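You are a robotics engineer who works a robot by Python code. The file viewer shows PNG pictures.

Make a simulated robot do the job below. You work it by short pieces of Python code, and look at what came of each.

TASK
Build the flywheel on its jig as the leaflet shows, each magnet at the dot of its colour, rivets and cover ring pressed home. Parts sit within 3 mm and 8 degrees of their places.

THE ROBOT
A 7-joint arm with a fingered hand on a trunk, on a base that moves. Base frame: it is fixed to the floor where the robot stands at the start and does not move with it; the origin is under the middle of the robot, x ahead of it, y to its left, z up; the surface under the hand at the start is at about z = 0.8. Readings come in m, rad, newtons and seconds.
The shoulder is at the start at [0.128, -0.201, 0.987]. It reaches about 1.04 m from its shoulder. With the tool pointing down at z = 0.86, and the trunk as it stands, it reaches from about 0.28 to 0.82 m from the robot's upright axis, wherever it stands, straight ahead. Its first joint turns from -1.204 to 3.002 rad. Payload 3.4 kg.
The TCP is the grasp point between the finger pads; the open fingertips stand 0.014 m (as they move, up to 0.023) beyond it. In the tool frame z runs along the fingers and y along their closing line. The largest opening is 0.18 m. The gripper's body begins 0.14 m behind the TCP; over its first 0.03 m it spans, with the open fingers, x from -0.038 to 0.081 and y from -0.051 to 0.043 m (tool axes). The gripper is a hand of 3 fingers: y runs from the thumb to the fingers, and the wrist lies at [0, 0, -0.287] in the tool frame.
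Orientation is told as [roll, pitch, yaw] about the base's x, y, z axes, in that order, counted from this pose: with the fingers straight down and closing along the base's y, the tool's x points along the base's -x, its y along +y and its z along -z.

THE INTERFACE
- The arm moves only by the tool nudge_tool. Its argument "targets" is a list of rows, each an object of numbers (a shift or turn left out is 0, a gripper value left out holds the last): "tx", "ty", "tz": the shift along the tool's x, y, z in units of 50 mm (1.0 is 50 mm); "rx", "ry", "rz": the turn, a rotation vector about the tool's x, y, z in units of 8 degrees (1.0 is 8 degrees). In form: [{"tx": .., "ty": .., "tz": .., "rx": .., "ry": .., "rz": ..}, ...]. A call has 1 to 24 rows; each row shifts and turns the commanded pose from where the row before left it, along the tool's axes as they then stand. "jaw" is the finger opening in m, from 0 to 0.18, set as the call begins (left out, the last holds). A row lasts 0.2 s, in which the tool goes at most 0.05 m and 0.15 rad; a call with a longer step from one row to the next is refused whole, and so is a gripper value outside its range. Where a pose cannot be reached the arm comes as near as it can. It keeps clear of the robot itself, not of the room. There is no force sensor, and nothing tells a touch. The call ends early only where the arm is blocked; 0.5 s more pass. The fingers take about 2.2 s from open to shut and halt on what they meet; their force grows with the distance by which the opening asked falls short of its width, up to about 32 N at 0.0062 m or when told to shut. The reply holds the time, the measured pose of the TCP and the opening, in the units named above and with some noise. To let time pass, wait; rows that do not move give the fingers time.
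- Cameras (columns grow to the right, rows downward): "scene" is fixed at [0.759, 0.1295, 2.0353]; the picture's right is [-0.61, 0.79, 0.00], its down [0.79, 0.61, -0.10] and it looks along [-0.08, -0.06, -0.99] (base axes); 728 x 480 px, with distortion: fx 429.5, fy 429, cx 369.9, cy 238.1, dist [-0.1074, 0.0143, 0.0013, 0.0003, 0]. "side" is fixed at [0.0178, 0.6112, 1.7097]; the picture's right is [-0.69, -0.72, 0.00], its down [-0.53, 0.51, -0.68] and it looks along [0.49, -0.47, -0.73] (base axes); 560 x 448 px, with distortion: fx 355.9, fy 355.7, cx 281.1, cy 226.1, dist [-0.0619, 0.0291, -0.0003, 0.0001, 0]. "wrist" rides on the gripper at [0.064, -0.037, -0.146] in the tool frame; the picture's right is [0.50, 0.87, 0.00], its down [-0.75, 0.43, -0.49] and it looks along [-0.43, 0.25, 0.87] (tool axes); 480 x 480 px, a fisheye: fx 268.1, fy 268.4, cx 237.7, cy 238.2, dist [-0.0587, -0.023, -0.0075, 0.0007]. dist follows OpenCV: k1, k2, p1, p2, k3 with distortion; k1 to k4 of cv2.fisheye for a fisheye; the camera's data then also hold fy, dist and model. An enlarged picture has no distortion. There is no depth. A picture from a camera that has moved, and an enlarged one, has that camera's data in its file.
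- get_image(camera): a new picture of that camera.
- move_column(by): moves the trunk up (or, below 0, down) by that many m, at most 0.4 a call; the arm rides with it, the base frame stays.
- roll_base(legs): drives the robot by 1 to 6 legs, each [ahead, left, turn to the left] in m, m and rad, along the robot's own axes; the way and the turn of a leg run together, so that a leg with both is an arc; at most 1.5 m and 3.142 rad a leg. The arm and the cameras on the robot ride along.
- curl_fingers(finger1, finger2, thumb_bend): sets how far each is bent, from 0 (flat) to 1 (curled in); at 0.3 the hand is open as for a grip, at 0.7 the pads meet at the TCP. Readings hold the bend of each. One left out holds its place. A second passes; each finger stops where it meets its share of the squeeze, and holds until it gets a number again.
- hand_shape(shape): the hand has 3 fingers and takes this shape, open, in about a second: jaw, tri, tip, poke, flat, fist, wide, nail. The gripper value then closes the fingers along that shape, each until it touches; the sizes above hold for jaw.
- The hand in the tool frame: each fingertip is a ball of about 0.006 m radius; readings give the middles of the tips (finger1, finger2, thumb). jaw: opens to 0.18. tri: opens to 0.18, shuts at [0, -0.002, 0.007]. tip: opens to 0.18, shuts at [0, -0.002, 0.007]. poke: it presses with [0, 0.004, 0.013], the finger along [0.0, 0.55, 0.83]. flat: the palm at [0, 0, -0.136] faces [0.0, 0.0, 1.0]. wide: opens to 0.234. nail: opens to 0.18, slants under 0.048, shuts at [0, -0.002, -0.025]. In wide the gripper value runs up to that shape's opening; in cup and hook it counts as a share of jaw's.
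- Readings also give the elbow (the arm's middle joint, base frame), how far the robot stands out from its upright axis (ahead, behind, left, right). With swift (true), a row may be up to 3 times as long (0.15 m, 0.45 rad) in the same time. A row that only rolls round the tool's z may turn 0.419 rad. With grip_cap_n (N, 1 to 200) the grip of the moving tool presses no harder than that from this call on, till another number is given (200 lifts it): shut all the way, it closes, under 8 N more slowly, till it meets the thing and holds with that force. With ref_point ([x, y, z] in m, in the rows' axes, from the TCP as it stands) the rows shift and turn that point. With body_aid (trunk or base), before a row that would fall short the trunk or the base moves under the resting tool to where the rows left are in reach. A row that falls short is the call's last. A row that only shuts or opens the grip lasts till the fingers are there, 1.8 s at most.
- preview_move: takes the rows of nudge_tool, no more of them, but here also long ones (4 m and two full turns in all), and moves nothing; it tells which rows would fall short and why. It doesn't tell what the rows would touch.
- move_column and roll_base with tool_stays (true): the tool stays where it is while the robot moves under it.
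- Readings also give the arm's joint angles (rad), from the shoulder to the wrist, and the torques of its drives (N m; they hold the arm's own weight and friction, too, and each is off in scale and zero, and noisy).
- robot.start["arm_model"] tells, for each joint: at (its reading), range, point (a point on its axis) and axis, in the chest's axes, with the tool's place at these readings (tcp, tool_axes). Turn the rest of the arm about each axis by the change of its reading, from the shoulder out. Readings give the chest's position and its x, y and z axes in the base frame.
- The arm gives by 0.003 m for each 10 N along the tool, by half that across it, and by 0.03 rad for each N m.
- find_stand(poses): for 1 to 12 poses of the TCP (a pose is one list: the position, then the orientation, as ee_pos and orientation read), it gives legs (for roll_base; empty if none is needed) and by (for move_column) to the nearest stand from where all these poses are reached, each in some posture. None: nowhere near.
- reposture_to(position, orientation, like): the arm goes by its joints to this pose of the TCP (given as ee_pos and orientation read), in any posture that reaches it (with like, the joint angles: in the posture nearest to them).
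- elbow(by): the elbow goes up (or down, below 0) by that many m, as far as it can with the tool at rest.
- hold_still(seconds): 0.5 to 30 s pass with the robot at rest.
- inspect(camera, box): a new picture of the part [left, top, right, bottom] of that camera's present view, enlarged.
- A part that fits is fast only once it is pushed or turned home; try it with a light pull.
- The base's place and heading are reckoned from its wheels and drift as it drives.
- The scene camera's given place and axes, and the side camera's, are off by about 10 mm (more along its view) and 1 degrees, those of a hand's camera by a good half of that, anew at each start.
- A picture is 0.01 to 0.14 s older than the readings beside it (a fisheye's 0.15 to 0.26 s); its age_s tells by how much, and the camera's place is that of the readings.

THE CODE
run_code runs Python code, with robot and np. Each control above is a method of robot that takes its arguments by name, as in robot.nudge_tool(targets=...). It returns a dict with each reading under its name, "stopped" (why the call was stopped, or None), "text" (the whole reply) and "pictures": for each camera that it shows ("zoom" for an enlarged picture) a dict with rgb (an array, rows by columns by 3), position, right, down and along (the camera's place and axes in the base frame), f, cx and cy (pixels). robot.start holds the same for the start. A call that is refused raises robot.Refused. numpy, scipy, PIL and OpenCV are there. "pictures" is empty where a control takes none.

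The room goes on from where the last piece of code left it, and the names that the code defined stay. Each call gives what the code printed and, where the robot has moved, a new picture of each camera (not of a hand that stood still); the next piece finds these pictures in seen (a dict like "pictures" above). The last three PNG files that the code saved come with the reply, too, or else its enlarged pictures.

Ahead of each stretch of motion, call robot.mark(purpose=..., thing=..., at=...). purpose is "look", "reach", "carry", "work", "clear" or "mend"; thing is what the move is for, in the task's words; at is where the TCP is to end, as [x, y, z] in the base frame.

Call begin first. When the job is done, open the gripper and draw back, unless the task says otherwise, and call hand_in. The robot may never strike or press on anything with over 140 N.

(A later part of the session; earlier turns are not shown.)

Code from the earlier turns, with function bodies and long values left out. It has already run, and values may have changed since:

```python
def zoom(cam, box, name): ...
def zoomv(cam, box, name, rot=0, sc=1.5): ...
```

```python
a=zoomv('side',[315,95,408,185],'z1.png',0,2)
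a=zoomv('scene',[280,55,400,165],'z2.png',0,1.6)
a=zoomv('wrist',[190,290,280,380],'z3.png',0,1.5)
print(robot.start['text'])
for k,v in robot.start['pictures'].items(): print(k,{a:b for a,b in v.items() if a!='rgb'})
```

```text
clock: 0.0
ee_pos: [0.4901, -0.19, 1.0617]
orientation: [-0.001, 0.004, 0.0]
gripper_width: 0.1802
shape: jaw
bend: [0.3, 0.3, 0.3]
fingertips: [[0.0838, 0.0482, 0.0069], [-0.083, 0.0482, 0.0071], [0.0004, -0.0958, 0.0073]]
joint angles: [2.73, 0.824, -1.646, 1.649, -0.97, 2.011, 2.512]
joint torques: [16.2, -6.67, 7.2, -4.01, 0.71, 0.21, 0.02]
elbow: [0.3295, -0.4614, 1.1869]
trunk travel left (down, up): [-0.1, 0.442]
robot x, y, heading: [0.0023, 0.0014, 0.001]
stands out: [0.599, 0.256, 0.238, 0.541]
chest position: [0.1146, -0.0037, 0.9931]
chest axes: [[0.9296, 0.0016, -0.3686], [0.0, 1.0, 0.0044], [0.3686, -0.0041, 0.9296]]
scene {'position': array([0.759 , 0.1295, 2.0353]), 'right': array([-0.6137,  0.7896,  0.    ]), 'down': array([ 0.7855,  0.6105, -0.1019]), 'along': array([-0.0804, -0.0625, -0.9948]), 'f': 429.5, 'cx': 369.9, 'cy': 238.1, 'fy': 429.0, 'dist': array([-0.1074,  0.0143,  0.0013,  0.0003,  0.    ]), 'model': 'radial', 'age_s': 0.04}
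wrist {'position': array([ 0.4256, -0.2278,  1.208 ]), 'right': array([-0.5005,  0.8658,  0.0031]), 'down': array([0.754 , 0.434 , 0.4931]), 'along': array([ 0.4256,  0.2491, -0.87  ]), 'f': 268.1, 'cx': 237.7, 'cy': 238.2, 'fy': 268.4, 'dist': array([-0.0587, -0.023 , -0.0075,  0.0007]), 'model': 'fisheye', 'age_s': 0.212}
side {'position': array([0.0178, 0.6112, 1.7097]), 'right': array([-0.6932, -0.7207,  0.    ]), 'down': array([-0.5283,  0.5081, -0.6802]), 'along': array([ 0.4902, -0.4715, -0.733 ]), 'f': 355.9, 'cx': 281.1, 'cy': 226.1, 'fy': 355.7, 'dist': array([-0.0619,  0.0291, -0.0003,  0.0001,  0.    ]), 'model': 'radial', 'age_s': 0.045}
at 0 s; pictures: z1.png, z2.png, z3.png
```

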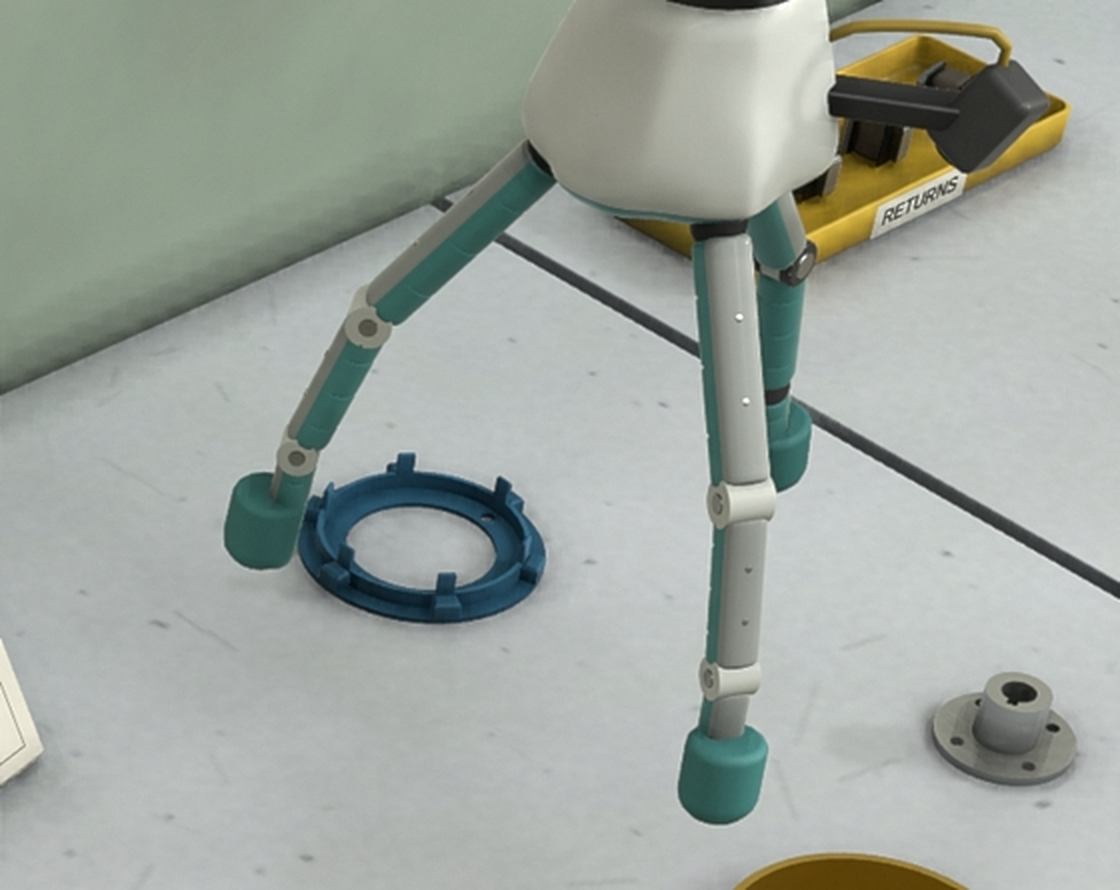

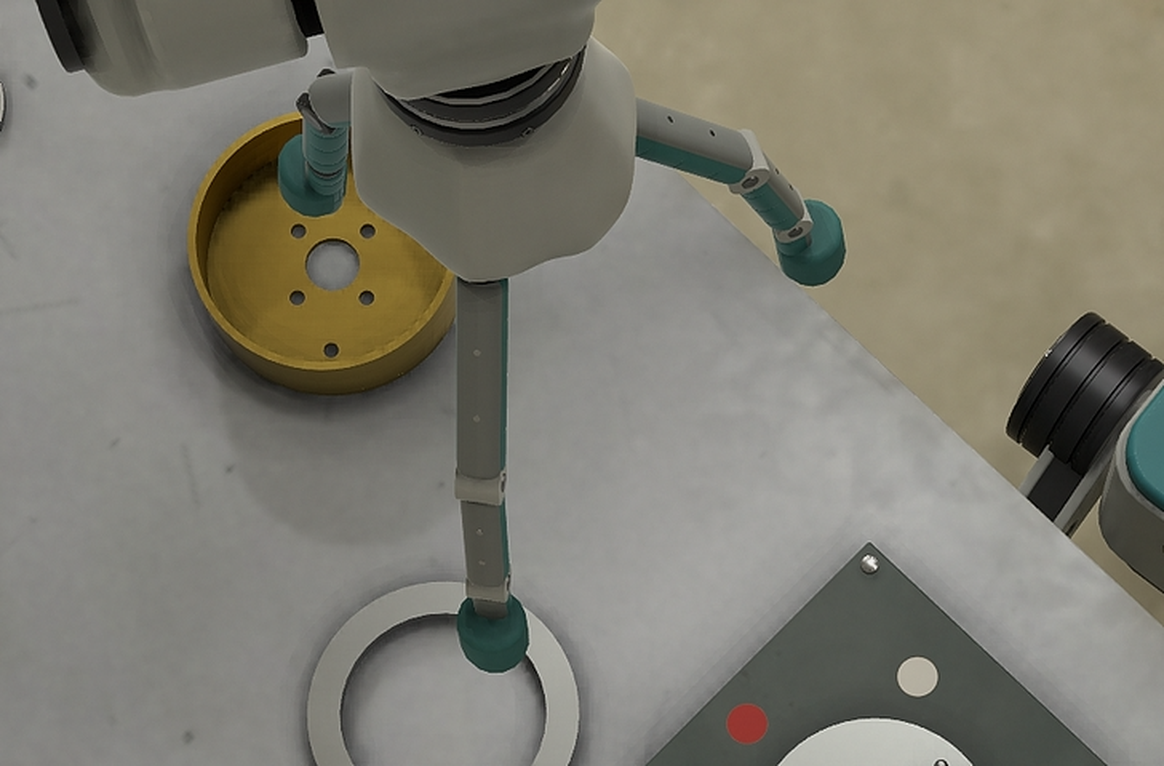

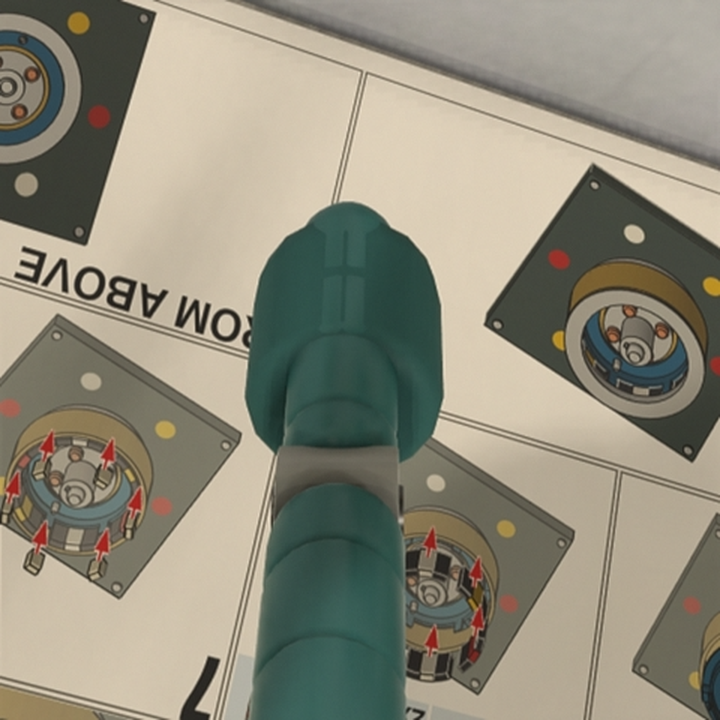

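```python
import time
t=time.time()
for i in range(5):
    r=robot.get_image(camera='wrist')
    print({k:v for k,v in r.items() if k not in('pictures','text')} if i==0 else '', r['pictures']['wrist']['position'], r['pictures']['wrist']['along'])
print(time.time()-t)
print(r['text'])
r=robot.inspect(camera='wrist',box=[100,100,180,180]); print(r.keys(), r['text'])
print([m for m in dir(robot) if not m.startswith('_')])
```

```text
{'stopped': None, 'taken': ''} [ 0.4256 -0.2278  1.208 ] [ 0.4256  0.2491 -0.87  ]
 [ 0.4256 -0.2278  1.208 ] [ 0.4256  0.2491 -0.87  ]
 [ 0.4256 -0.2278  1.208 ] [ 0.4256  0.2491 -0.87  ]
 [ 0.4256 -0.2278  1.208 ] [ 0.4256  0.2491 -0.87  ]
 [ 0.4256 -0.2278  1.208 ] [ 0.4256  0.2491 -0.87  ]
4.0181169509887695
taken
dict_keys(['stopped', 'text', '4.00 times; it has an f, cx and cy of its own', 'pictures']) 4.00 times; it has an f, cx and cy of its own
['Refused', 'start']
at 0 s; pictures: 028_zoom.png
```

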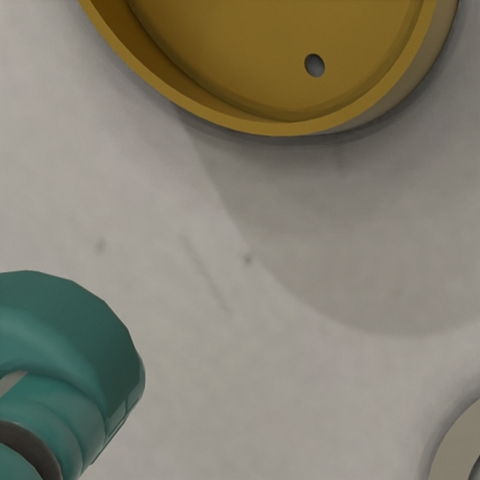

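```python
lib = r'''
import numpy as np, cv2, pickle
from PIL import Image, ImageDraw
from scipy.spatial.transform import Rotation as Rot
from scipy.optimize import least_squares
np.set_printoptions(precision=4,suppress=True,linewidth=160)
def nomR(p):
    M=np.stack([p['right'],p['down'],p['along']],1).astype(float)
    u,s,vt=np.linalg.svd(M); return u@vt
def campose(p,cal=None):
    cal=CAL if cal is None else cal
    R=nomR(p); c=cal[p['cam']]
    pos=np.array(p['position'])+R@c[3:6]; R2=R@Rot.from_rotvec(c[:3]).as_matrix()
    if p.get('adj') is not None:
        a=p['adj']; pos=pos+a[3:6]; R2=Rot.from_rotvec(a[:3]).as_matrix()@R2
    return R2,pos
def proj(p,P,cal=None):
    R,pos=campose(p,cal); P=np.asarray(P,float)
    q=(P-pos)@R
    x=q[...,0]/q[...,2]; y=q[...,1]/q[...,2]
    m=p.get('model')
    if m=='radial':
        k=p['dist']; r2=x*x+y*y; g=1+k[0]*r2+k[1]*r2*r2+k[4]*r2**3
        x,y=x*g+2*k[2]*x*y+k[3]*(r2+2*x*x), y*g+k[2]*(r2+2*y*y)+2*k[3]*x*y
    elif m=='fisheye':
        k=p['dist']; rr=np.hypot(q[...,0],q[...,1])+1e-12; th=np.arctan2(rr,q[...,2]); t2=th*th
        td=th*(1+k[0]*t2+k[1]*t2**2+k[2]*t2**3+k[3]*t2**4); x=q[...,0]/rr*td; y=q[...,1]/rr*td
    return np.stack([p['f']*x+p['cx'],p.get('fy',p['f'])*y+p['cy']],-1)
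def ray(p,uv,cal=None):
    R,pos=campose(p,cal); uv=np.asarray(uv,float)
    m=p.get('model')
    if m is None:
        x=(uv[...,0]-p['cx'])/p['f']; y=(uv[...,1]-p['cy'])/p.get('fy',p['f'])
    else:
        K=np.array([[p['f'],0,p['cx']],[0,p['fy'],p['cy']],[0,0,1.]])
        pts=uv.reshape(-1,1,2)
        o=cv2.undistortPoints(pts,K,np.array(p['dist'])) if m=='radial' else cv2.fisheye.undistortPoints(pts,K,np.array(p['dist']))
        o=o.reshape(uv.shape); x=o[...,0]; y=o[...,1]
    d=np.stack([x,y,np.ones_like(x)],-1)@R.T
    return pos,d/np.linalg.norm(d,axis=-1,keepdims=True)
def onz(p,uv,z,cal=None):
    o,d=ray(p,uv,cal); t=(z-o[2])/d[...,2]; return o+d*t[...,None]
def tri(obs):
    A=np.zeros((3,3));b=np.zeros(3);L=[]
    for p,uv in obs:
        o,d=ray(p,uv); M=np.eye(3)-np.outer(d,d); A+=M;b+=M@o;L.append((o,M))
    X=np.linalg.solve(A,b); return X,[float(np.linalg.norm(M@(X-o))) for o,M in L]
RAW={}
def raw(cam):
    p=dict(robot.get_image(camera=cam)['pictures'][cam]); p['cam']=cam; RAW[cam]=p; return p
def zbox(cam,box):
    p=dict(robot.inspect(camera=cam,box=[int(b) for b in box])['pictures']['zoom']); p['cam']=cam; return p
def look(cam,P,rad=0.05,fresh=False,minz=6):
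    if cam not in RAW or fresh: raw(cam)
    p=RAW[cam]; H,W=p['rgb'].shape[:2]
    P=np.asarray(P,float)
    pts=P+rad*np.array([[1,0,0],[-1,0,0],[0,1,0],[0,-1,0],[.7,.7,0],[.7,-.7,0],[-.7,.7,0],[-.7,-.7,0],[0,0,.3],[0,0,-.3]])
    uv=proj(p,pts); lo=uv.min(0); hi=uv.max(0); c=(lo+hi)/2; h=(hi-lo)/2
    h=np.maximum(h,6)
    box=[max(0,c[0]-h[0]),max(0,c[1]-h[1]),min(W,c[0]+h[0]),min(H,c[1]+h[1])]
    return zbox(cam,np.round(box))
def ortho(p,C,half=0.06,n=900):
    # top-down view on plane z=C[2]; picture up = +x, picture left = +y
    s=2*half/n; i=(np.arange(n)-(n-1)/2)*s
    X=C[0]-i[:,None]+0*i[None,:]; Y=C[1]-i[None,:]+0*i[:,None]
    uv=proj(p,np.stack([X,Y,np.full_like(X,C[2])],-1)).astype(np.float32)
    return cv2.remap(p['rgb'],uv[...,0],uv[...,1],cv2.INTER_CUBIC)
def o2w(C,half,n,uv):
    s=2*half/n; uv=np.asarray(uv,float)
    return np.stack([C[0]-(uv[...,1]-(n-1)/2)*s,C[1]-(uv[...,0]-(n-1)/2)*s,np.full(uv.shape[:-1],C[2])],-1)
def w2o(C,half,n,P):
    s=2*half/n; P=np.asarray(P,float)
    return np.stack([(C[1]-P[...,1])/s+(n-1)/2,(C[0]-P[...,0])/s+(n-1)/2],-1)
def save(im,name,sc=1,gam=1):
    if isinstance(im,dict): im=im['rgb']
    if gam!=1: im=(255*(im/255.)**gam).astype(np.uint8)
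    if sc!=1: im=cv2.resize(im,None,fx=sc,fy=sc,interpolation=cv2.INTER_CUBIC)
    Image.fromarray(im).save(name)
def hcat(ims):
    ims=[i['rgb'] if isinstance(i,dict) else i for i in ims]
    H=max(i.shape[0] for i in ims)
    return np.concatenate([np.pad(i,((0,H-i.shape[0]),(0,4),(0,0))) for i in ims],1)
def vcat(ims):
    W=max(i.shape[1] for i in ims)
    return np.concatenate([np.pad(i,((0,4),(0,W-i.shape[1]),(0,0))) for i in ims],0)
'''
open('lib.py','w').write(lib); exec(lib)
CAL={'scene':np.zeros(6),'side':np.zeros(6),'wrist':np.zeros(6)}
for c in CAL: raw(c)
J0,e=tri([(RAW['scene'],[383,177]),(RAW['side'],[319,236]),(RAW['wrist'],[318,209])]); print(J0,e)
pj={c:look(c,J0,0.13) for c in CAL}
for c in pj: print(pj[c]['f'])
save(hcat([ortho(pj[c],[J0[0],J0[1],0.81],0.13,600) for c in CAL]),'a.png')
```

```text
[ 0.4989 -0.027   0.8135] [0.0032970666311656345, 0.002274128502912319, 0.005043095576288685]
2393.2
2578.5
727.5
at 0 s; pictures: a.png
```

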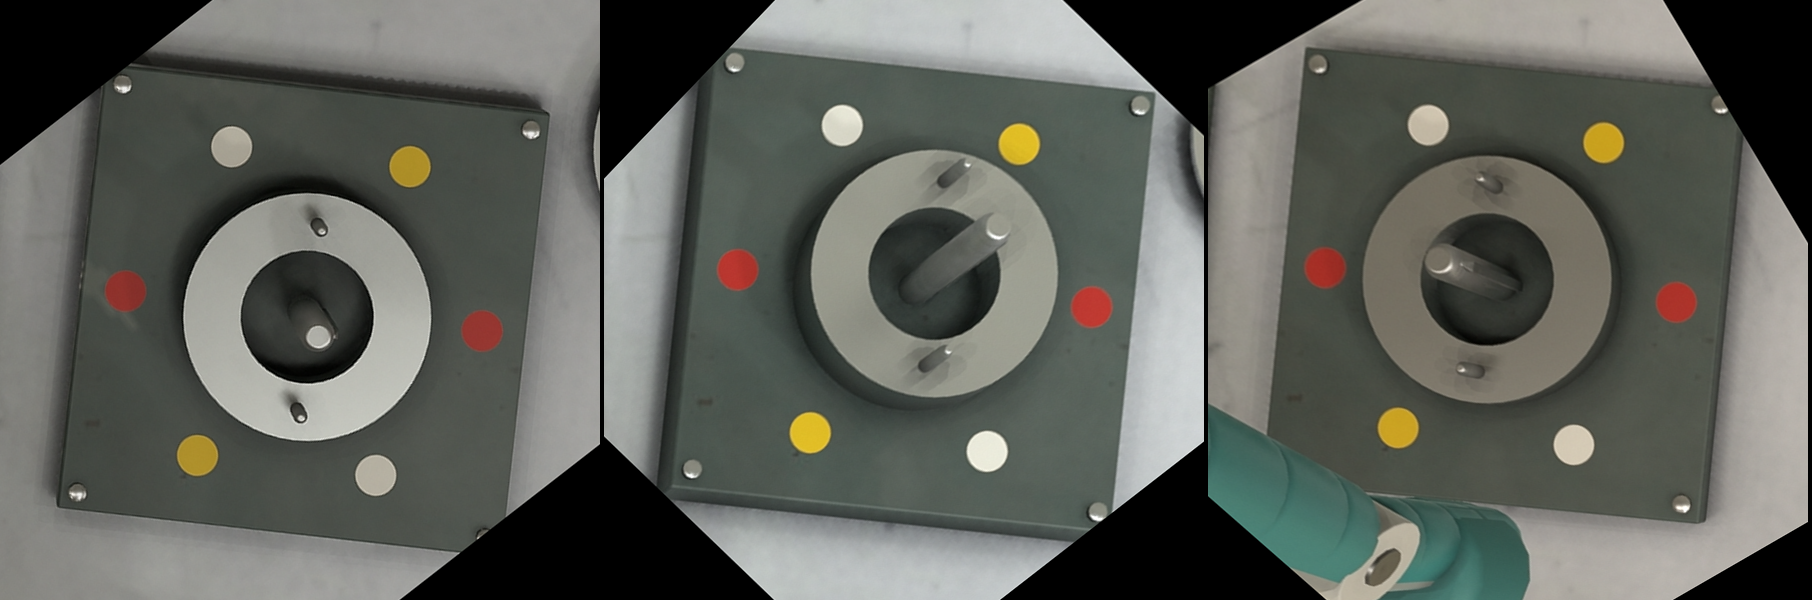

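```python
lib2=r'''
from scipy import ndimage as ndi
def blob(p,P,half,n=160,show=None,seedr=3):
    P=np.array(P,float)
    for it in range(2):
        im=ortho(p,P,half,n).astype(float); sm=cv2.GaussianBlur(im,(0,0),1.0)
        c=n//2; fg=np.median(sm[c-seedr:c+seedr,c-seedr:c+seedr].reshape(-1,3),0)
        yy,xx=np.mgrid[:n,:n]; rr=np.hypot(xx-c,yy-c)
        bg=np.median(sm[(rr>0.4*n)&(rr<0.5*n)],0)
        d=fg-bg; t=((sm-bg)@d)/(d@d)
        lab,k=ndi.label(t>0.5); m=ndi.binary_fill_holes(lab==lab[c,c])
        cy,cx=ndi.center_of_mass(m); r=np.sqrt(m.sum()/np.pi)*2*half/n
        P=o2w(P,half,n,[cx,cy])
    if show is not None:
        v=im.astype(np.uint8).copy(); cs,_=cv2.findContours(m.astype(np.uint8),cv2.RETR_EXTERNAL,cv2.CHAIN_APPROX_NONE)
        cv2.drawContours(v,cs,-1,(0,255,0),1); show.append(v)
    return P,r,proj(p,P)
def grid(ims,k=8):
    return vcat([hcat(ims[i:i+k]) for i in range(0,len(ims),k)])
def light(p):
    return {k:v for k,v in p.items() if k!='rgb'}
'''
open('lib2.py','w').write(lib2); exec(lib2)
OBS=[]  # (name, light pic, uv, sigma_px, viewid)
C=[J0[0],J0[1],0.81]
names=['W1','Y1','R1','W2','Y2','R2']
seeds={'scene':[(231,146),(410,166),(482,331),(376,475),(197,455),(125,291)],
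'side':[(238,125),(415,144),(487,307),(383,451),(206,432),(134,270)],
'wrist':[(220,125),(395,142),(468,302),(365,444),(190,427),(117,268)]}
sh=[]
for c in seeds:
    for nme,uv in zip(names,seeds[c]):
        P=o2w(C,0.13,600,uv)
        p=look(c,P,0.02) if c=='wrist' else pj[c]
        P,r,uv=blob(p,P,0.014,show=sh); print(c,nme,P,round(r,5))
        OBS.append((nme,light(p),uv,0.3 if c!='wrist' else 0.5,0))
save(grid(sh,6),'a.png')
Cc=onz(RAW['scene'],[301,91],0.8); print(Cc)
pc={c:look(c,Cc,0.1) for c in CAL}
save(hcat([ortho(pc[c],Cc,0.08,600) for c in CAL]),'b.png')
Ch=onz(RAW['scene'],[247,70],0.8); print(Ch)
ph={c:look(c,Ch,0.06) for c in CAL}
save(hcat([ortho(ph[c],Ch,0.06,600) for c in CAL]),'c.png')
```

```text
scene W1 [0.5653 0.0026 0.81  ] 0.00886
scene Y1 [ 0.5567 -0.0746  0.81  ] 0.00888
scene R1 [ 0.4855 -0.1059  0.81  ] 0.00886
scene W2 [ 0.4229 -0.0598  0.81  ] 0.00885
scene Y2 [0.4316 0.0174 0.81  ] 0.00886
scene R2 [0.5027 0.0487 0.81  ] 0.00885
side W1 [ 0.5746 -0.0003  0.81  ] 0.00887
side Y1 [ 0.5665 -0.0769  0.81  ] 0.00882
side R1 [ 0.4958 -0.1083  0.81  ] 0.0088
side W2 [ 0.4333 -0.063   0.81  ] 0.00884
side Y2 [0.4414 0.0136 0.81  ] 0.00885
side R2 [0.512  0.0451 0.81  ] 0.00881
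wrist W1 [0.5748 0.0078 0.81  ] 0.00873
wrist Y1 [ 0.5671 -0.0682  0.81  ] 0.00869
wrist R1 [ 0.4979 -0.0998  0.81  ] 0.00869
wrist W2 [ 0.4361 -0.0554  0.81  ] 0.00868
wrist Y2 [0.4435 0.0208 0.81  ] 0.00873
wrist R2 [0.5129 0.0525 0.81  ] 0.00873
[ 0.4315 -0.3912  0.8   ]
[ 0.4786 -0.571   0.8   ]
at 0 s; pictures: a.png, b.png, c.png
```

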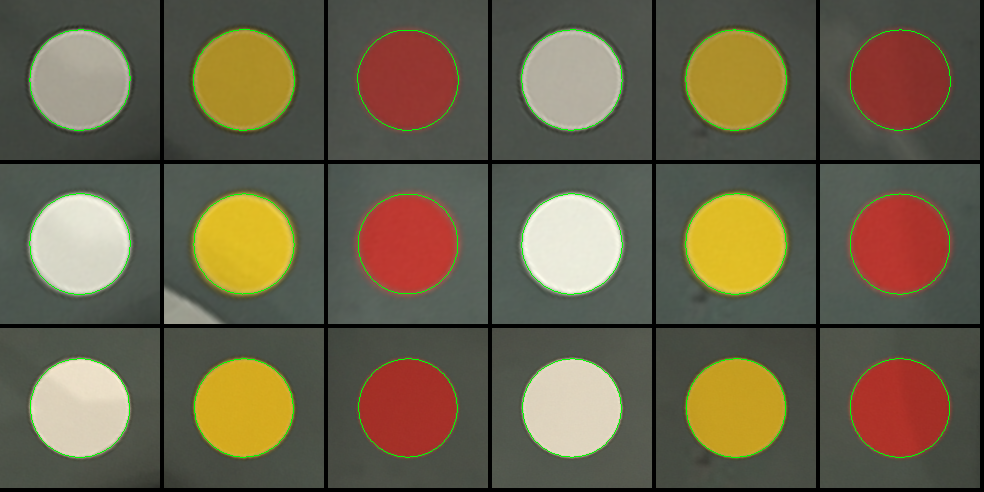

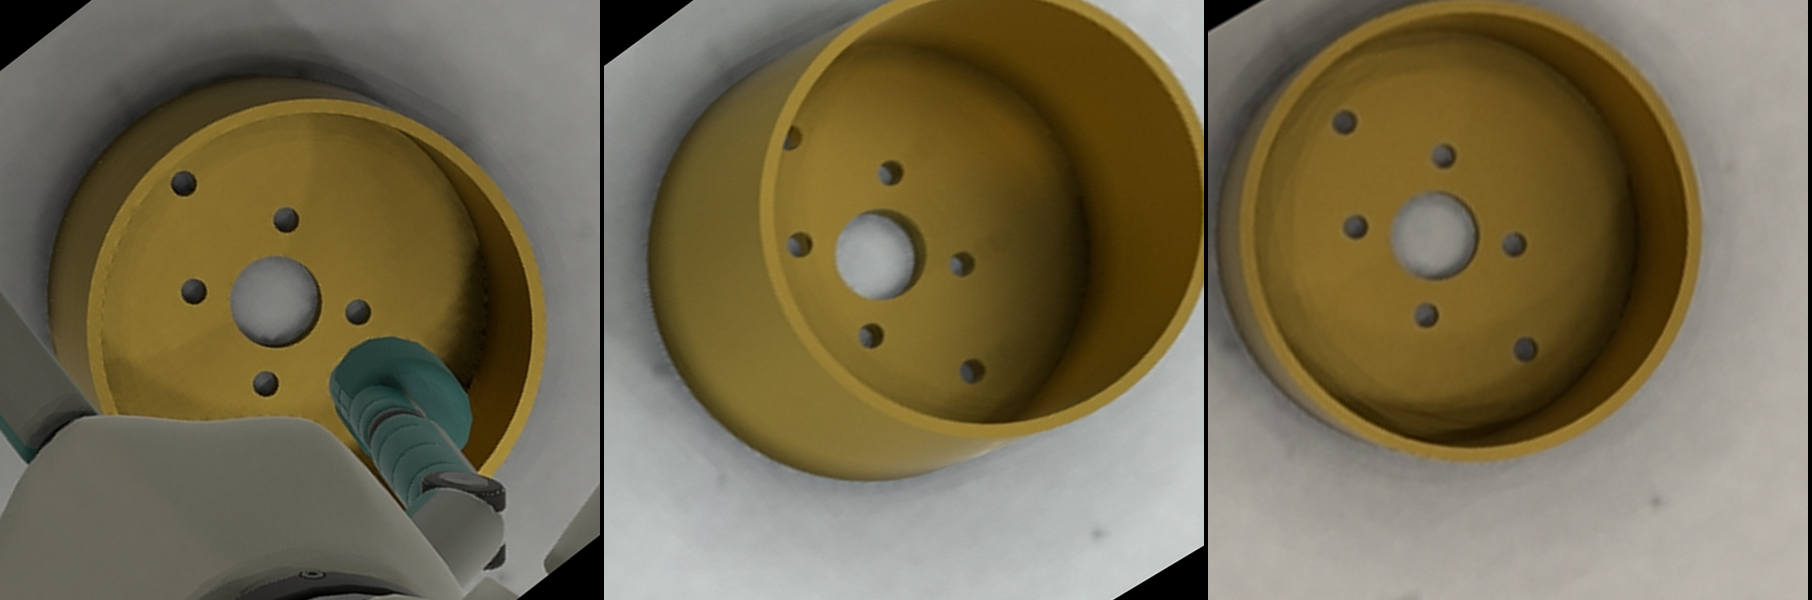

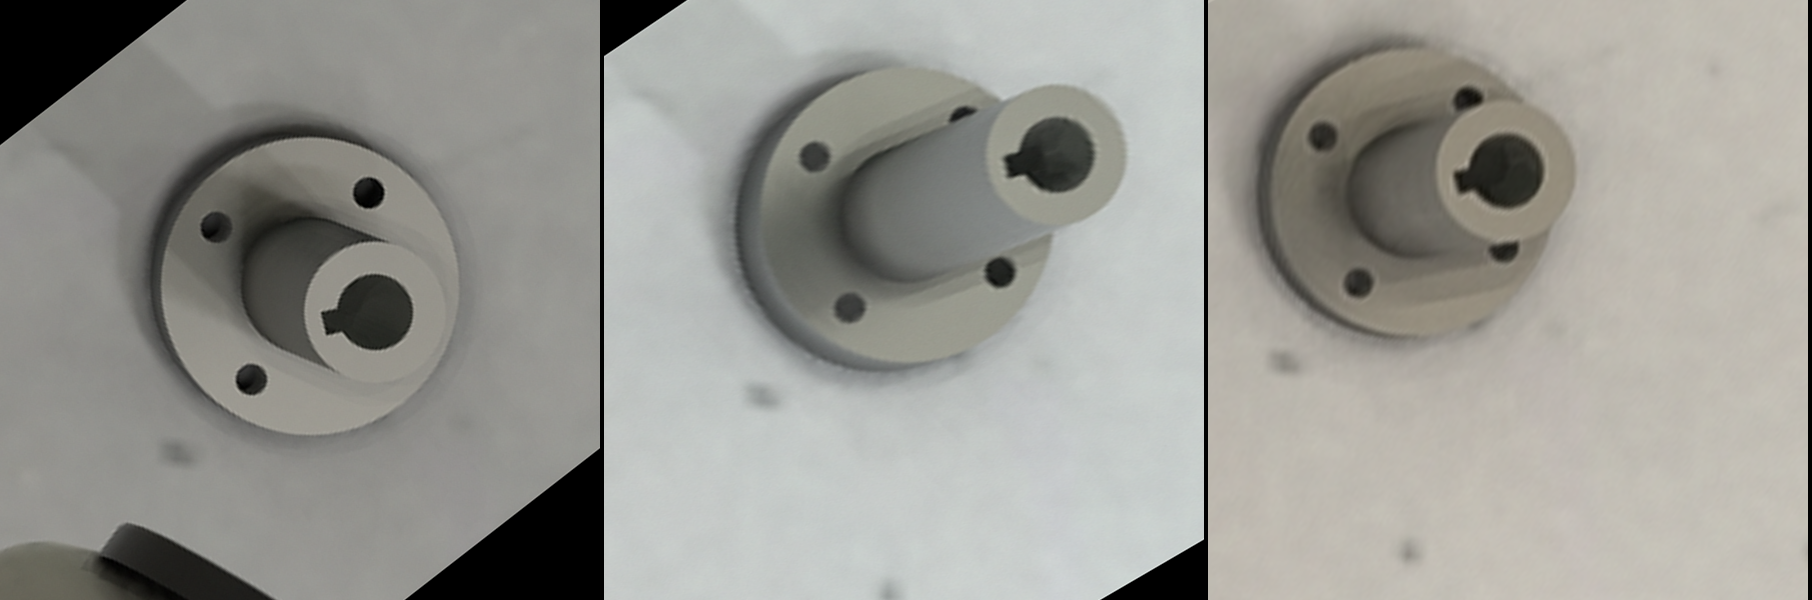

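```python
lib3=r'''
def sample(p,P):
    uv=proj(p,P).astype(np.float32)
    if '_f' not in p: p['_f']=p['rgb'].astype(np.float32)
    return cv2.remap(p['_f'],uv[...,0],uv[...,1],cv2.INTER_CUBIC,borderMode=cv2.BORDER_REPLICATE)
def light(p):
    return {k:v for k,v in p.items() if k not in('rgb','_f')}
def circ(p,C,r0,dr,angs=None,show=None,fixr=False,pol=0,its=2,ch=None,ret=False):
    C=np.array(C,float); r=r0
    a=np.radians(np.arange(0,360,4) if angs is None else np.asarray(angs,float))
    U=np.stack([np.cos(a),np.sin(a),0*a],1)
    for it in range(its):
        s=np.linspace(-dr,dr,61); P=C+U[:,None,:]*(r+s)[None,:,None]
        v=sample(p,P); g=ndi.gaussian_filter1d(v,2.0,axis=1,order=1)
        if ch is not None: m=(g@np.array(ch,float))
        elif pol: m=pol*g.sum(-1)
        else: m=np.linalg.norm(g,axis=-1)
        m[:,:2]=-1e9;m[:,-2:]=-1e9
        k=m.argmax(1); i=np.arange(len(a)); l,c,rr=m[i,k-1],m[i,k],m[i,k+1]
        den=(l-2*c+rr); off=np.where((np.abs(den)>1e-9)&(l>-1e8)&(rr>-1e8),0.5*(l-rr)/np.where(np.abs(den)>1e-9,den,1),0)
        E=C+U*(r+s[k]+off*(s[1]-s[0]))[:,None]
        f=lambda x:np.hypot(E[:,0]-x[0],E[:,1]-x[1])-(r0 if fixr else x[2])
        o=least_squares(f,[C[0],C[1],r],loss='soft_l1',f_scale=dr/10); o=least_squares(f,o.x,loss='cauchy',f_scale=min(dr/15,0.0002))
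        C[:2]=o.x[:2]; r=r0 if fixr else o.x[2]; res=f(o.x); dr*=0.7
    if show is not None:
        h=r*1.5 if r<0.02 else r*1.15; n=160 if r<0.01 else 400
        im=ortho(p,C,h,n).copy()
        for q in w2o(C,h,n,E): cv2.circle(im,(int(round(q[0])),int(round(q[1]))),1,(0,255,0),-1)
        show.append(im)
    if ret: return C,r,float(np.median(np.abs(res))),E,res
    return C,r,float(np.median(np.abs(res)))
'''
open('lib3.py','w').write(lib3); exec(lib3)
sh=[]
seeds={'scene':{'c1':(286,220),'c2':(357,312),'c3':(265,383),'c4':(194,291),'cp1':(184,183),'cc':(276,301)},
'side':{'c1':(286,173),'c2':(357,264),'c3':(267,335),'c4':(195,244),'cp2':(368,371),'cc':(277,254)},
'wrist':{'c1':(235,156),'c2':(306,244),'c3':(218,315),'c4':(147,227),'cp1':(136,122),'cp2':(318,349),'cc':(226,236)}}
for c in seeds:
    for nme,uv in seeds[c].items():
        P=o2w(Cc,0.08,600,uv); p=look(c,P,0.02) if c=='wrist' else pc[c]
        P,r,e=circ(p,P,0.012 if nme=='cc' else 0.0034,0.0012,show=sh,ch=[1,0.5,-1] if nme!='cc' else None); print(c,nme,P,round(r,5),round(e,5))
        OBS.append((nme,light(p),proj(p,P),0.7,0))
seeds={'scene':{'h1':(216,227),'h2':(368,192),'h4':(251,379),'ht':(375,312)},
'side':{'h1':(211,156),'h3':(395,272),'h4':(245,307),'ht':(452,154)},
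'wrist':{'h1':(114,136),'h4':(150,283),'ht':(298,170)}}
for c in seeds:
    for nme,uv in seeds[c].items():
        P=o2w(Ch,0.06,600,uv); p=ph[c]
        P,r,e=circ(p,P,0.0076 if nme=='ht' else 0.003,0.0012,show=sh,pol=1); print(c,nme,P,round(r,5),round(e,5))
        OBS.append((nme,light(p),proj(p,P),0.7,0))
save(grid([cv2.resize(s,(160,160)) for s in sh],8),'a.png')
Cm=onz(RAW['scene'],[440,265],0.8); print(Cm)
pm={c:look(c,Cm,0.13) for c in CAL}
save(hcat([ortho(pm[c],Cm,0.13,600) for c in CAL]),'b.png')
```

```text
scene c1 [ 0.4528 -0.3875  0.8   ] 0.00343 7e-05
scene c2 [ 0.4281 -0.4067  0.8   ] 0.00338 6e-05
scene c3 [ 0.4091 -0.3821  0.8   ] 0.00337 6e-05
scene c4 [ 0.4337 -0.3629  0.8   ] 0.0034 6e-05
scene cp1 [ 0.4625 -0.3603  0.8   ] 0.00341 7e-05
scene cc [ 0.4309 -0.3848  0.8   ] 0.01224 5e-05
side c1 [ 0.4653 -0.3876  0.8   ] 0.00332 8e-05
side c2 [ 0.441  -0.4067  0.8   ] 0.00329 8e-05
side c3 [ 0.4219 -0.3825  0.8   ] 0.00331 0.0001
side c4 [ 0.4462 -0.3634  0.8   ] 0.00334 9e-05
side cp2 [ 0.4125 -0.4095  0.8   ] 0.00328 8e-05
side cc [ 0.4436 -0.3851  0.8   ] 0.01212 9e-05
wrist c1 [ 0.4698 -0.3739  0.8   ] 0.00329 3e-05
wrist c2 [ 0.4462 -0.3927  0.8   ] 0.00331 2e-05
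wrist c3 [ 0.4273 -0.3692  0.8   ] 0.00331 2e-05
wrist c4 [ 0.4509 -0.3504  0.8   ] 0.00331 2e-05
wrist cp1 [ 0.4789 -0.3474  0.8   ] 0.00329 3e-05
wrist cp2 [ 0.4183 -0.3957  0.8   ] 0.00331 3e-05
wrist cc [ 0.4486 -0.3716  0.8   ] 0.01185 3e-05
scene h1 [ 0.4931 -0.5543  0.8   ] 0.00313 5e-05
scene h2 [ 0.5    -0.5848  0.8   ] 0.00311 5e-05
scene h4 [ 0.4627 -0.5613  0.8   ] 0.00311 5e-05
scene ht [ 0.4761 -0.586   0.8   ] 0.00761 5e-05
side h1 [ 0.5072 -0.5533  0.8   ] 0.00303 9e-05
side h3 [ 0.4841 -0.5902  0.8   ] 0.00298 9e-05
side h4 [ 0.4769 -0.5602  0.8   ] 0.00301 7e-05
side ht [ 0.5076 -0.6016  0.8   ] 0.0075 8e-05
wrist h1 [ 0.5112 -0.5341  0.8   ] 0.00289 8e-05
wrist h4 [ 0.4818 -0.5411  0.8   ] 0.00291 7e-05
wrist ht [ 0.5044 -0.5707  0.8   ] 0.0075 6e-05
[0.5967 0.2592 0.8   ]
at 0 s; pictures: a.png, b.png
```

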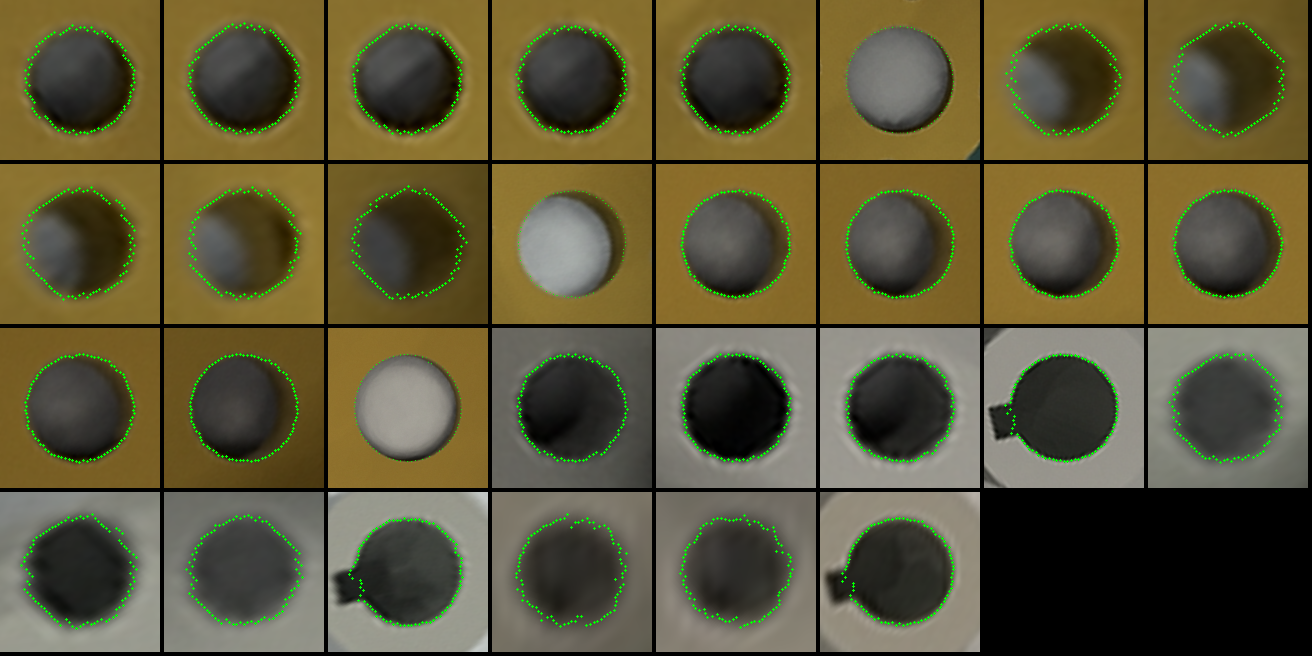

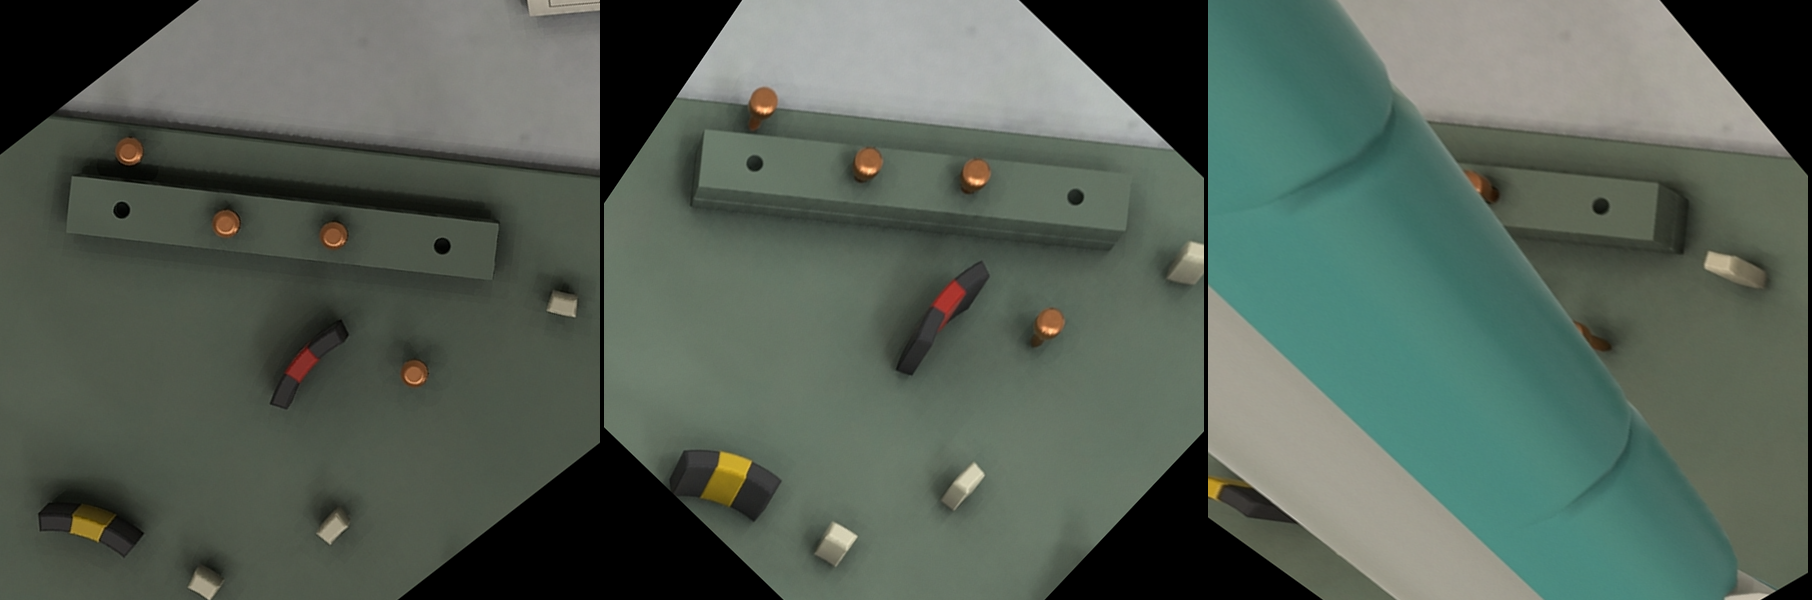

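```python
sh=[]
seeds={'scene':{'k1':(121,210),'k4':(442,246)},'side':{'k1':(150,163),'k4':(471,197)},'wrist':{'k4':(393,206)}}
for c in seeds:
    for nme,uv in seeds[c].items():
        P=o2w(Cm,0.13,600,uv); p=look(c,P,0.02)
        P,r,e=circ(p,P,0.0036,0.0012,show=sh,pol=1); print(c,nme,P,round(r,5),round(e,5))
        OBS.append((nme,light(p),proj(p,P),0.7,0))
lib4=r'''
R0=np.diag([-1.,1,-1])
def o2R(o): return Rot.from_euler('xyz',o).as_matrix()@R0
def R2o(R): return Rot.from_matrix(R@R0.T).as_euler('xyz')
def tool(r=None):
    r=ST if r is None else r
    return o2R(r['orientation']),np.array(r['ee_pos'],float)
def tipsW(r=None):
    r=ST if r is None else r
    R,t=tool(r); return np.array(r['fingertips'])@R.T+t
def persp(p,P,half,n=400,up=None):
    # view of picture p re-aimed at P (pinhole), half = half-size in m at P
    R,pos=campose(p); d=np.asarray(P)-pos; D=np.linalg.norm(d); d=d/D
    dn=R[:,1] if up is None else -np.asarray(up,float)
    x=np.cross(dn,d); x/=np.linalg.norm(x); y=np.cross(d,x)
    f=(n/2)/(half/D)
    i=(np.arange(n)-(n-1)/2)/f
    Q=pos+d+i[None,:,None]*x+i[:,None,None]*y
    uv=proj(p,Q).astype(np.float32)
    im=cv2.remap(p['rgb'],uv[...,0],uv[...,1],cv2.INTER_CUBIC)
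    return dict(rgb=im,position=pos,right=x,down=y,along=d,f=f,cx=(n-1)/2,cy=(n-1)/2,cam='none')
def dots(p,P,col=(0,255,0),r=1,im=None):
    im=p['rgb'].copy() if im is None else im
    for q in proj(p,np.asarray(P,float).reshape(-1,3)):
        if np.all(np.abs(q)<1e5): cv2.circle(im,(int(round(q[0]*8)),int(round(q[1]*8))),int(r*8),col,-1,cv2.LINE_AA,3)
    return im
def ring(C,r,n=72,a0=0,a1=360):
    a=np.radians(np.linspace(a0,a1,n,endpoint=False)); return np.asarray(C)+r*np.stack([np.cos(a),np.sin(a),0*a],1)
def sil(p,C,r,n=40):
    R,pos=campose(p); d=C-pos; d/=np.linalg.norm(d); x=np.cross(d,[.3,.5,.8]); x/=np.linalg.norm(x); y=np.cross(d,x)
    a=np.linspace(0,2*np.pi,n,endpoint=False); return C+r*(np.cos(a)[:,None]*x+np.sin(a)[:,None]*y)
'''
open('lib4.py','w').write(lib4); exec(lib4)
CAL['none']=np.zeros(6)
ST=robot.start
T=tipsW(); print(T)
ims=[]
for c in ['wrist','side','scene']:
    for i in range(3):
        p=look(c,T[i],0.025); q=persp(p,T[i]+[0,0,0.005],0.028,400)
        ims.append(dots(q,sil(q,T[i],0.006),(255,0,0)))
save(grid(ims,3),'a.png')
```

```text
scene k1 [0.6355 0.3366 0.8   ] 0.00359 5e-05
scene k4 [0.6201 0.1977 0.8   ] 0.00359 4e-05
side k1 [0.6557 0.3238 0.8   ] 0.00356 6e-05
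side k4 [0.6411 0.1847 0.8   ] 0.00356 5e-05
wrist k4 [0.6373 0.2188 0.8   ] 0.00363 7e-05
[[ 0.4063 -0.1418  1.0551]
 [ 0.5731 -0.1418  1.0542]
 [ 0.4897 -0.2858  1.0545]]
at 0 s; pictures: a.png
```

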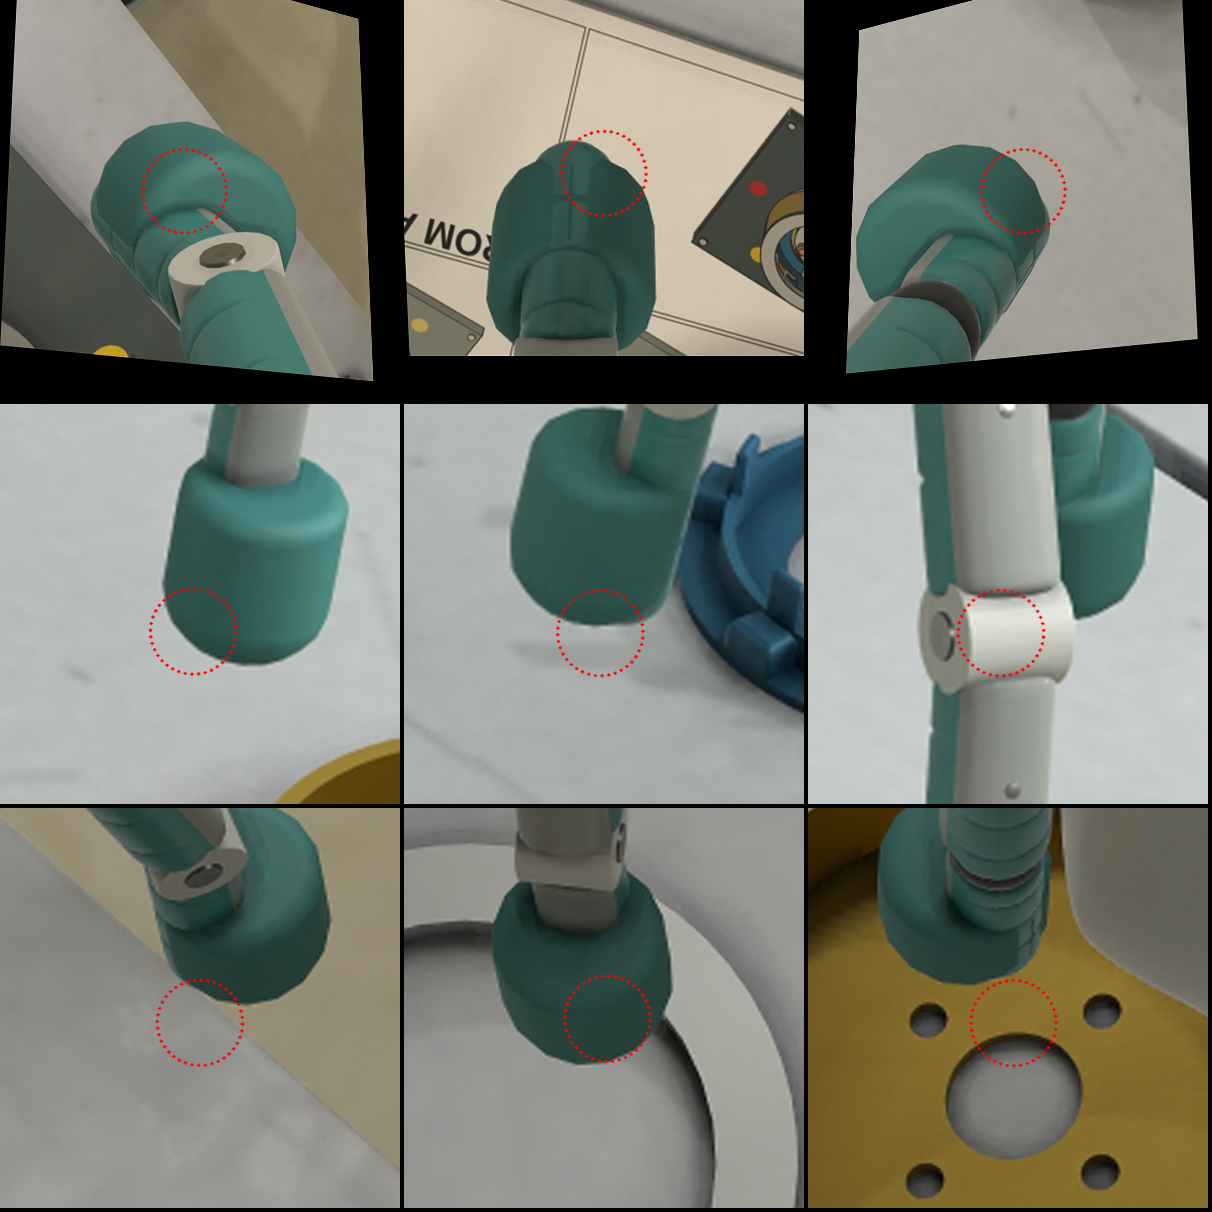

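```python
lib5=r'''
def ballfit(p,C,r=0.006,angs=None,dr=0.0015,show=None,C0uv=None,free=False):
    # silhouette of a ball near C in picture p -> pixel (in p) of its centre
    q=persp(p,C,0.014,400); k=400/0.028
    c=np.array([199.5,199.5]) if C0uv is None else np.array(C0uv,float)
    a=np.radians(np.asarray(angs,float)); U=np.stack([np.cos(a),-np.sin(a)],1); f=q['rgb'].astype(np.float32); R=r*k
    for it in range(3):
        s=np.linspace(-dr,dr,61)*k; P=(c+U[:,None,:]*(R+s)[None,:,None]).astype(np.float32)
        v=cv2.remap(f,P[...,0],P[...,1],cv2.INTER_CUBIC); g=ndi.gaussian_filter1d(v,1.5,axis=1,order=1)
        m=g@np.array([1,-0.3,-0.3]); kk=m.argmax(1); E=c+U*(R+s[kk])[:,None]
        o=least_squares(lambda x:np.hypot(*(E-x[:2]).T)-(x[2] if free else R),[c[0],c[1],R],loss='cauchy',f_scale=1.0); c=o.x[:2]; dr*=0.6
        if free:R=o.x[2]
    if show is not None:
        im=q['rgb'].copy(); cv2.circle(im,(int(c[0]*8),int(c[1]*8)),int(R*8),(255,0,0),1,cv2.LINE_AA,3)
        for e in E: cv2.circle(im,(int(round(e[0])),int(round(e[1]))),1,(0,255,0),-1)
        show.append(im)
    o,d=ray(q,c); X=o+d*np.linalg.norm(C-o)
    return proj(p,X),X,R/k
LM={}; ADJ={}; FIX=[]; LEVEL=[]
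def ba(verbose=True,sp=0.0003,sr=0.002):
    from scipy.sparse import lil_matrix
    names=sorted({o[0] for o in OBS}); 
    names=[n for n in names if sum(o[0]==n for o in OBS)>1]
    ob=[o for o in OBS if o[0] in names]
    views=sorted({o[4] for o in ob if o[1]['cam']=='wrist'})
    for n in names:
        if n not in LM: LM[n]=tri([(o[1],o[2]) for o in ob if o[0]==n])[0]
    cams=['scene','side','wrist']; ni={n:i for i,n in enumerate(names)}; vi={v:i for i,v in enumerate(views)}
    x0=np.concatenate([CAL[c] for c in cams]+[ADJ.get(v,np.zeros(6)) for v in views]+[LM[n] for n in names])
    nv=len(views); o0=18+6*nv
    def pre(L):
        return (np.array([nomR(o[1]) for o in L]).reshape(-1,3,3),np.array([o[1]['position'] for o in L]).reshape(-1,3),np.array([o[1]['f'] for o in L]),
          np.array([(np.array(o[2])-[o[1]['cx'],o[1]['cy']]) for o in L]).reshape(-1,2),np.array([cams.index(o[1]['cam']) for o in L],int),np.array([o[3] for o in L]))
    A=pre(ob); L=np.array([ni[o[0]] for o in ob]); V=np.array([vi[o[4]] if o[1]['cam']=='wrist' else -1 for o in ob])
    if FIX: B=pre(FIX); XB=np.array([o[0] for o in FIX])
    def rep(A,X,cal,adj):
        Rn,pos,f,uv,ci,sg=A
        Rc=Rot.from_rotvec(cal[:,:3]).as_matrix()
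        R=Rn@Rc[ci]; P=pos+np.einsum('nij,nj->ni',Rn,cal[ci,3:])
        if adj is not None: R=Rot.from_rotvec(adj[:,:3]).as_matrix()@R; P=P+adj[:,3:]
        q=np.einsum('nij,ni->nj',R,X-P)
        return (q[:,:2]/q[:,2:]*f[:,None]-uv)/sg[:,None]
    def res(x,parts=False):
        cal=x[:18].reshape(3,6); adj=np.vstack([x[18:o0].reshape(-1,6),np.zeros(6)]); X=x[o0:].reshape(-1,3)
        r1=rep(A,X[L],cal,adj[V]); r2=rep(B,XB,cal,None) if FIX else np.zeros((0,2))
        pr=[cal[0]/([.012]*3+[.007,.007,.015]),cal[1]/([.012]*3+[.007,.007,.015]),cal[2]/([.008]*3+[.004,.004,.008])]
        a=adj[:-1]; lev=np.array([0,0,0.146]) # turn noise is about the TCP
        ra=np.hstack([a[:,:3]/sr,(a[:,3:]-np.cross(a[:,:3],lev))/sp]).ravel()
        rl=[]
        for g,s in LEVEL:
            z=np.array([X[ni[n],2] for n in g if n in ni]); 
            if len(z)>1: rl.append((z-z.mean())/s)
        if parts: return r1,r2,ra
        rob=lambda r:(r/np.sqrt(np.sqrt(1+(r**2).sum(1,keepdims=True)/4))).ravel()
        return np.concatenate([rob(r1),rob(r2)]+pr+[ra]+rl)
    o=least_squares(res,x0,x_scale=1e-3,method='lm')
    x=o.x
    for i,c in enumerate(cams): CAL[c]=x[6*i:6*i+6].copy()
    for v in views: ADJ[v]=x[18+6*vi[v]:24+6*vi[v]].copy()
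    for n in names: LM[n]=x[o0+3*ni[n]:o0+3*ni[n]+3].copy()
    r1,r2,ra=res(x,True); cov=np.linalg.inv(o.jac.T@o.jac); sd=np.sqrt(np.diag(cov))
    if verbose:
        print('rms',np.sqrt((r1**2).mean()).round(2),'fix',np.round(r2,1).tolist())
        for i,c in enumerate(cams): print(c,CAL[c],'sd',sd[6*i:6*i+6])
        print('worst',[(ob[i][0],ob[i][1]['cam'],ob[i][4],np.round(r1[i],1).tolist()) for i in np.argsort(-np.abs(r1).max(1))[:4]])
        print('W1',LM['W1'],'sd',sd[o0+3*ni['W1']:o0+3*ni['W1']+3])
        for v in views[-4:]: print('view',v,ADJ[v])
'''
open('lib5.py','w').write(lib5); exec(lib5)
p=look('wrist',T[1],0.02); sh=[]
uv,X,rr=ballfit(p,T[1],angs=np.arange(50,131,3),C0uv=[199.5-62,199.5+22],show=sh); print(X-T[1])
FIX.append((T[1],light(p),uv,0.0005/0.22*p['f']))
LEVEL[:]=[(names,0.0001),(['c1','c2','c3','c4','cp1','cp2','cc'],0.0001),(['h1','h2','h3','h4'],0.0001),(['k1','k4'],0.0002)]
ba()
for n in LM: print(n,LM[n])
ims=[]
for c in ['wrist','side','scene']:
    for i in range(3):
        p=look(c,T[i],0.025); q=persp(p,T[i]+[0,0,0.005],0.028,400)
        ims.append(dots(q,sil(q,T[i],0.006),(255,0,0)))
save(grid(ims,3),'a.png'); save(sh[0],'b.png')
```

```text
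[ 0.0029 -0.0034  0.001 ]
rms 0.2 fix [[0.3, -0.1]]
scene [-0.0025  0.0022 -0.0106  0.0002  0.0032  0.0164] sd [0.0027 0.0027 0.0047 0.0035 0.0048 0.0087]
side [-0.0007 -0.0024 -0.0039 -0.0001  0.007   0.0021] sd [0.0016 0.0035 0.0037 0.005  0.0034 0.0097]
wrist [ 0.0028 -0.0087 -0.0016  0.0062 -0.0025 -0.0055] sd [0.0027 0.0032 0.0044 0.0011 0.0017 0.0048]
worst [('Y1', 'side', 0, [0.7, 0.0]), ('k4', 'side', 0, [-0.6, 0.1]), ('W1', 'side', 0, [0.6, 0.1]), ('k4', 'scene', 0, [-0.4, -0.4])]
W1 [0.5702 0.0084 0.8086] sd [0.0033 0.0026 0.0044]
view 0 [-0.0006 -0.0004 -0.0005 -0.0001  0.0001  0.    ]
R1 [ 0.4925 -0.0995  0.8086]
R2 [0.5078 0.0532 0.8087]
W1 [0.5702 0.0084 0.8086]
W2 [ 0.4302 -0.0547  0.8086]
Y1 [ 0.5625 -0.0679  0.8086]
Y2 [0.4379 0.0216 0.8087]
c1 [ 0.4634 -0.3772  0.7988]
c2 [ 0.4394 -0.3962  0.7989]
c3 [ 0.4203 -0.3722  0.7989]
c4 [ 0.4443 -0.3531  0.7989]
cc [ 0.4419 -0.3747  0.7989]
cp1 [ 0.4727 -0.3502  0.7989]
cp2 [ 0.4111 -0.3992  0.7989]
h1 [ 0.5052 -0.5403  0.7998]
h4 [ 0.4753 -0.5475  0.7997]
ht [ 0.4938 -0.5588  0.822 ]
k1 [0.6376 0.3362 0.8155]
k4 [0.624  0.2005 0.8156]
at 0 s; pictures: a.png, b.png
```

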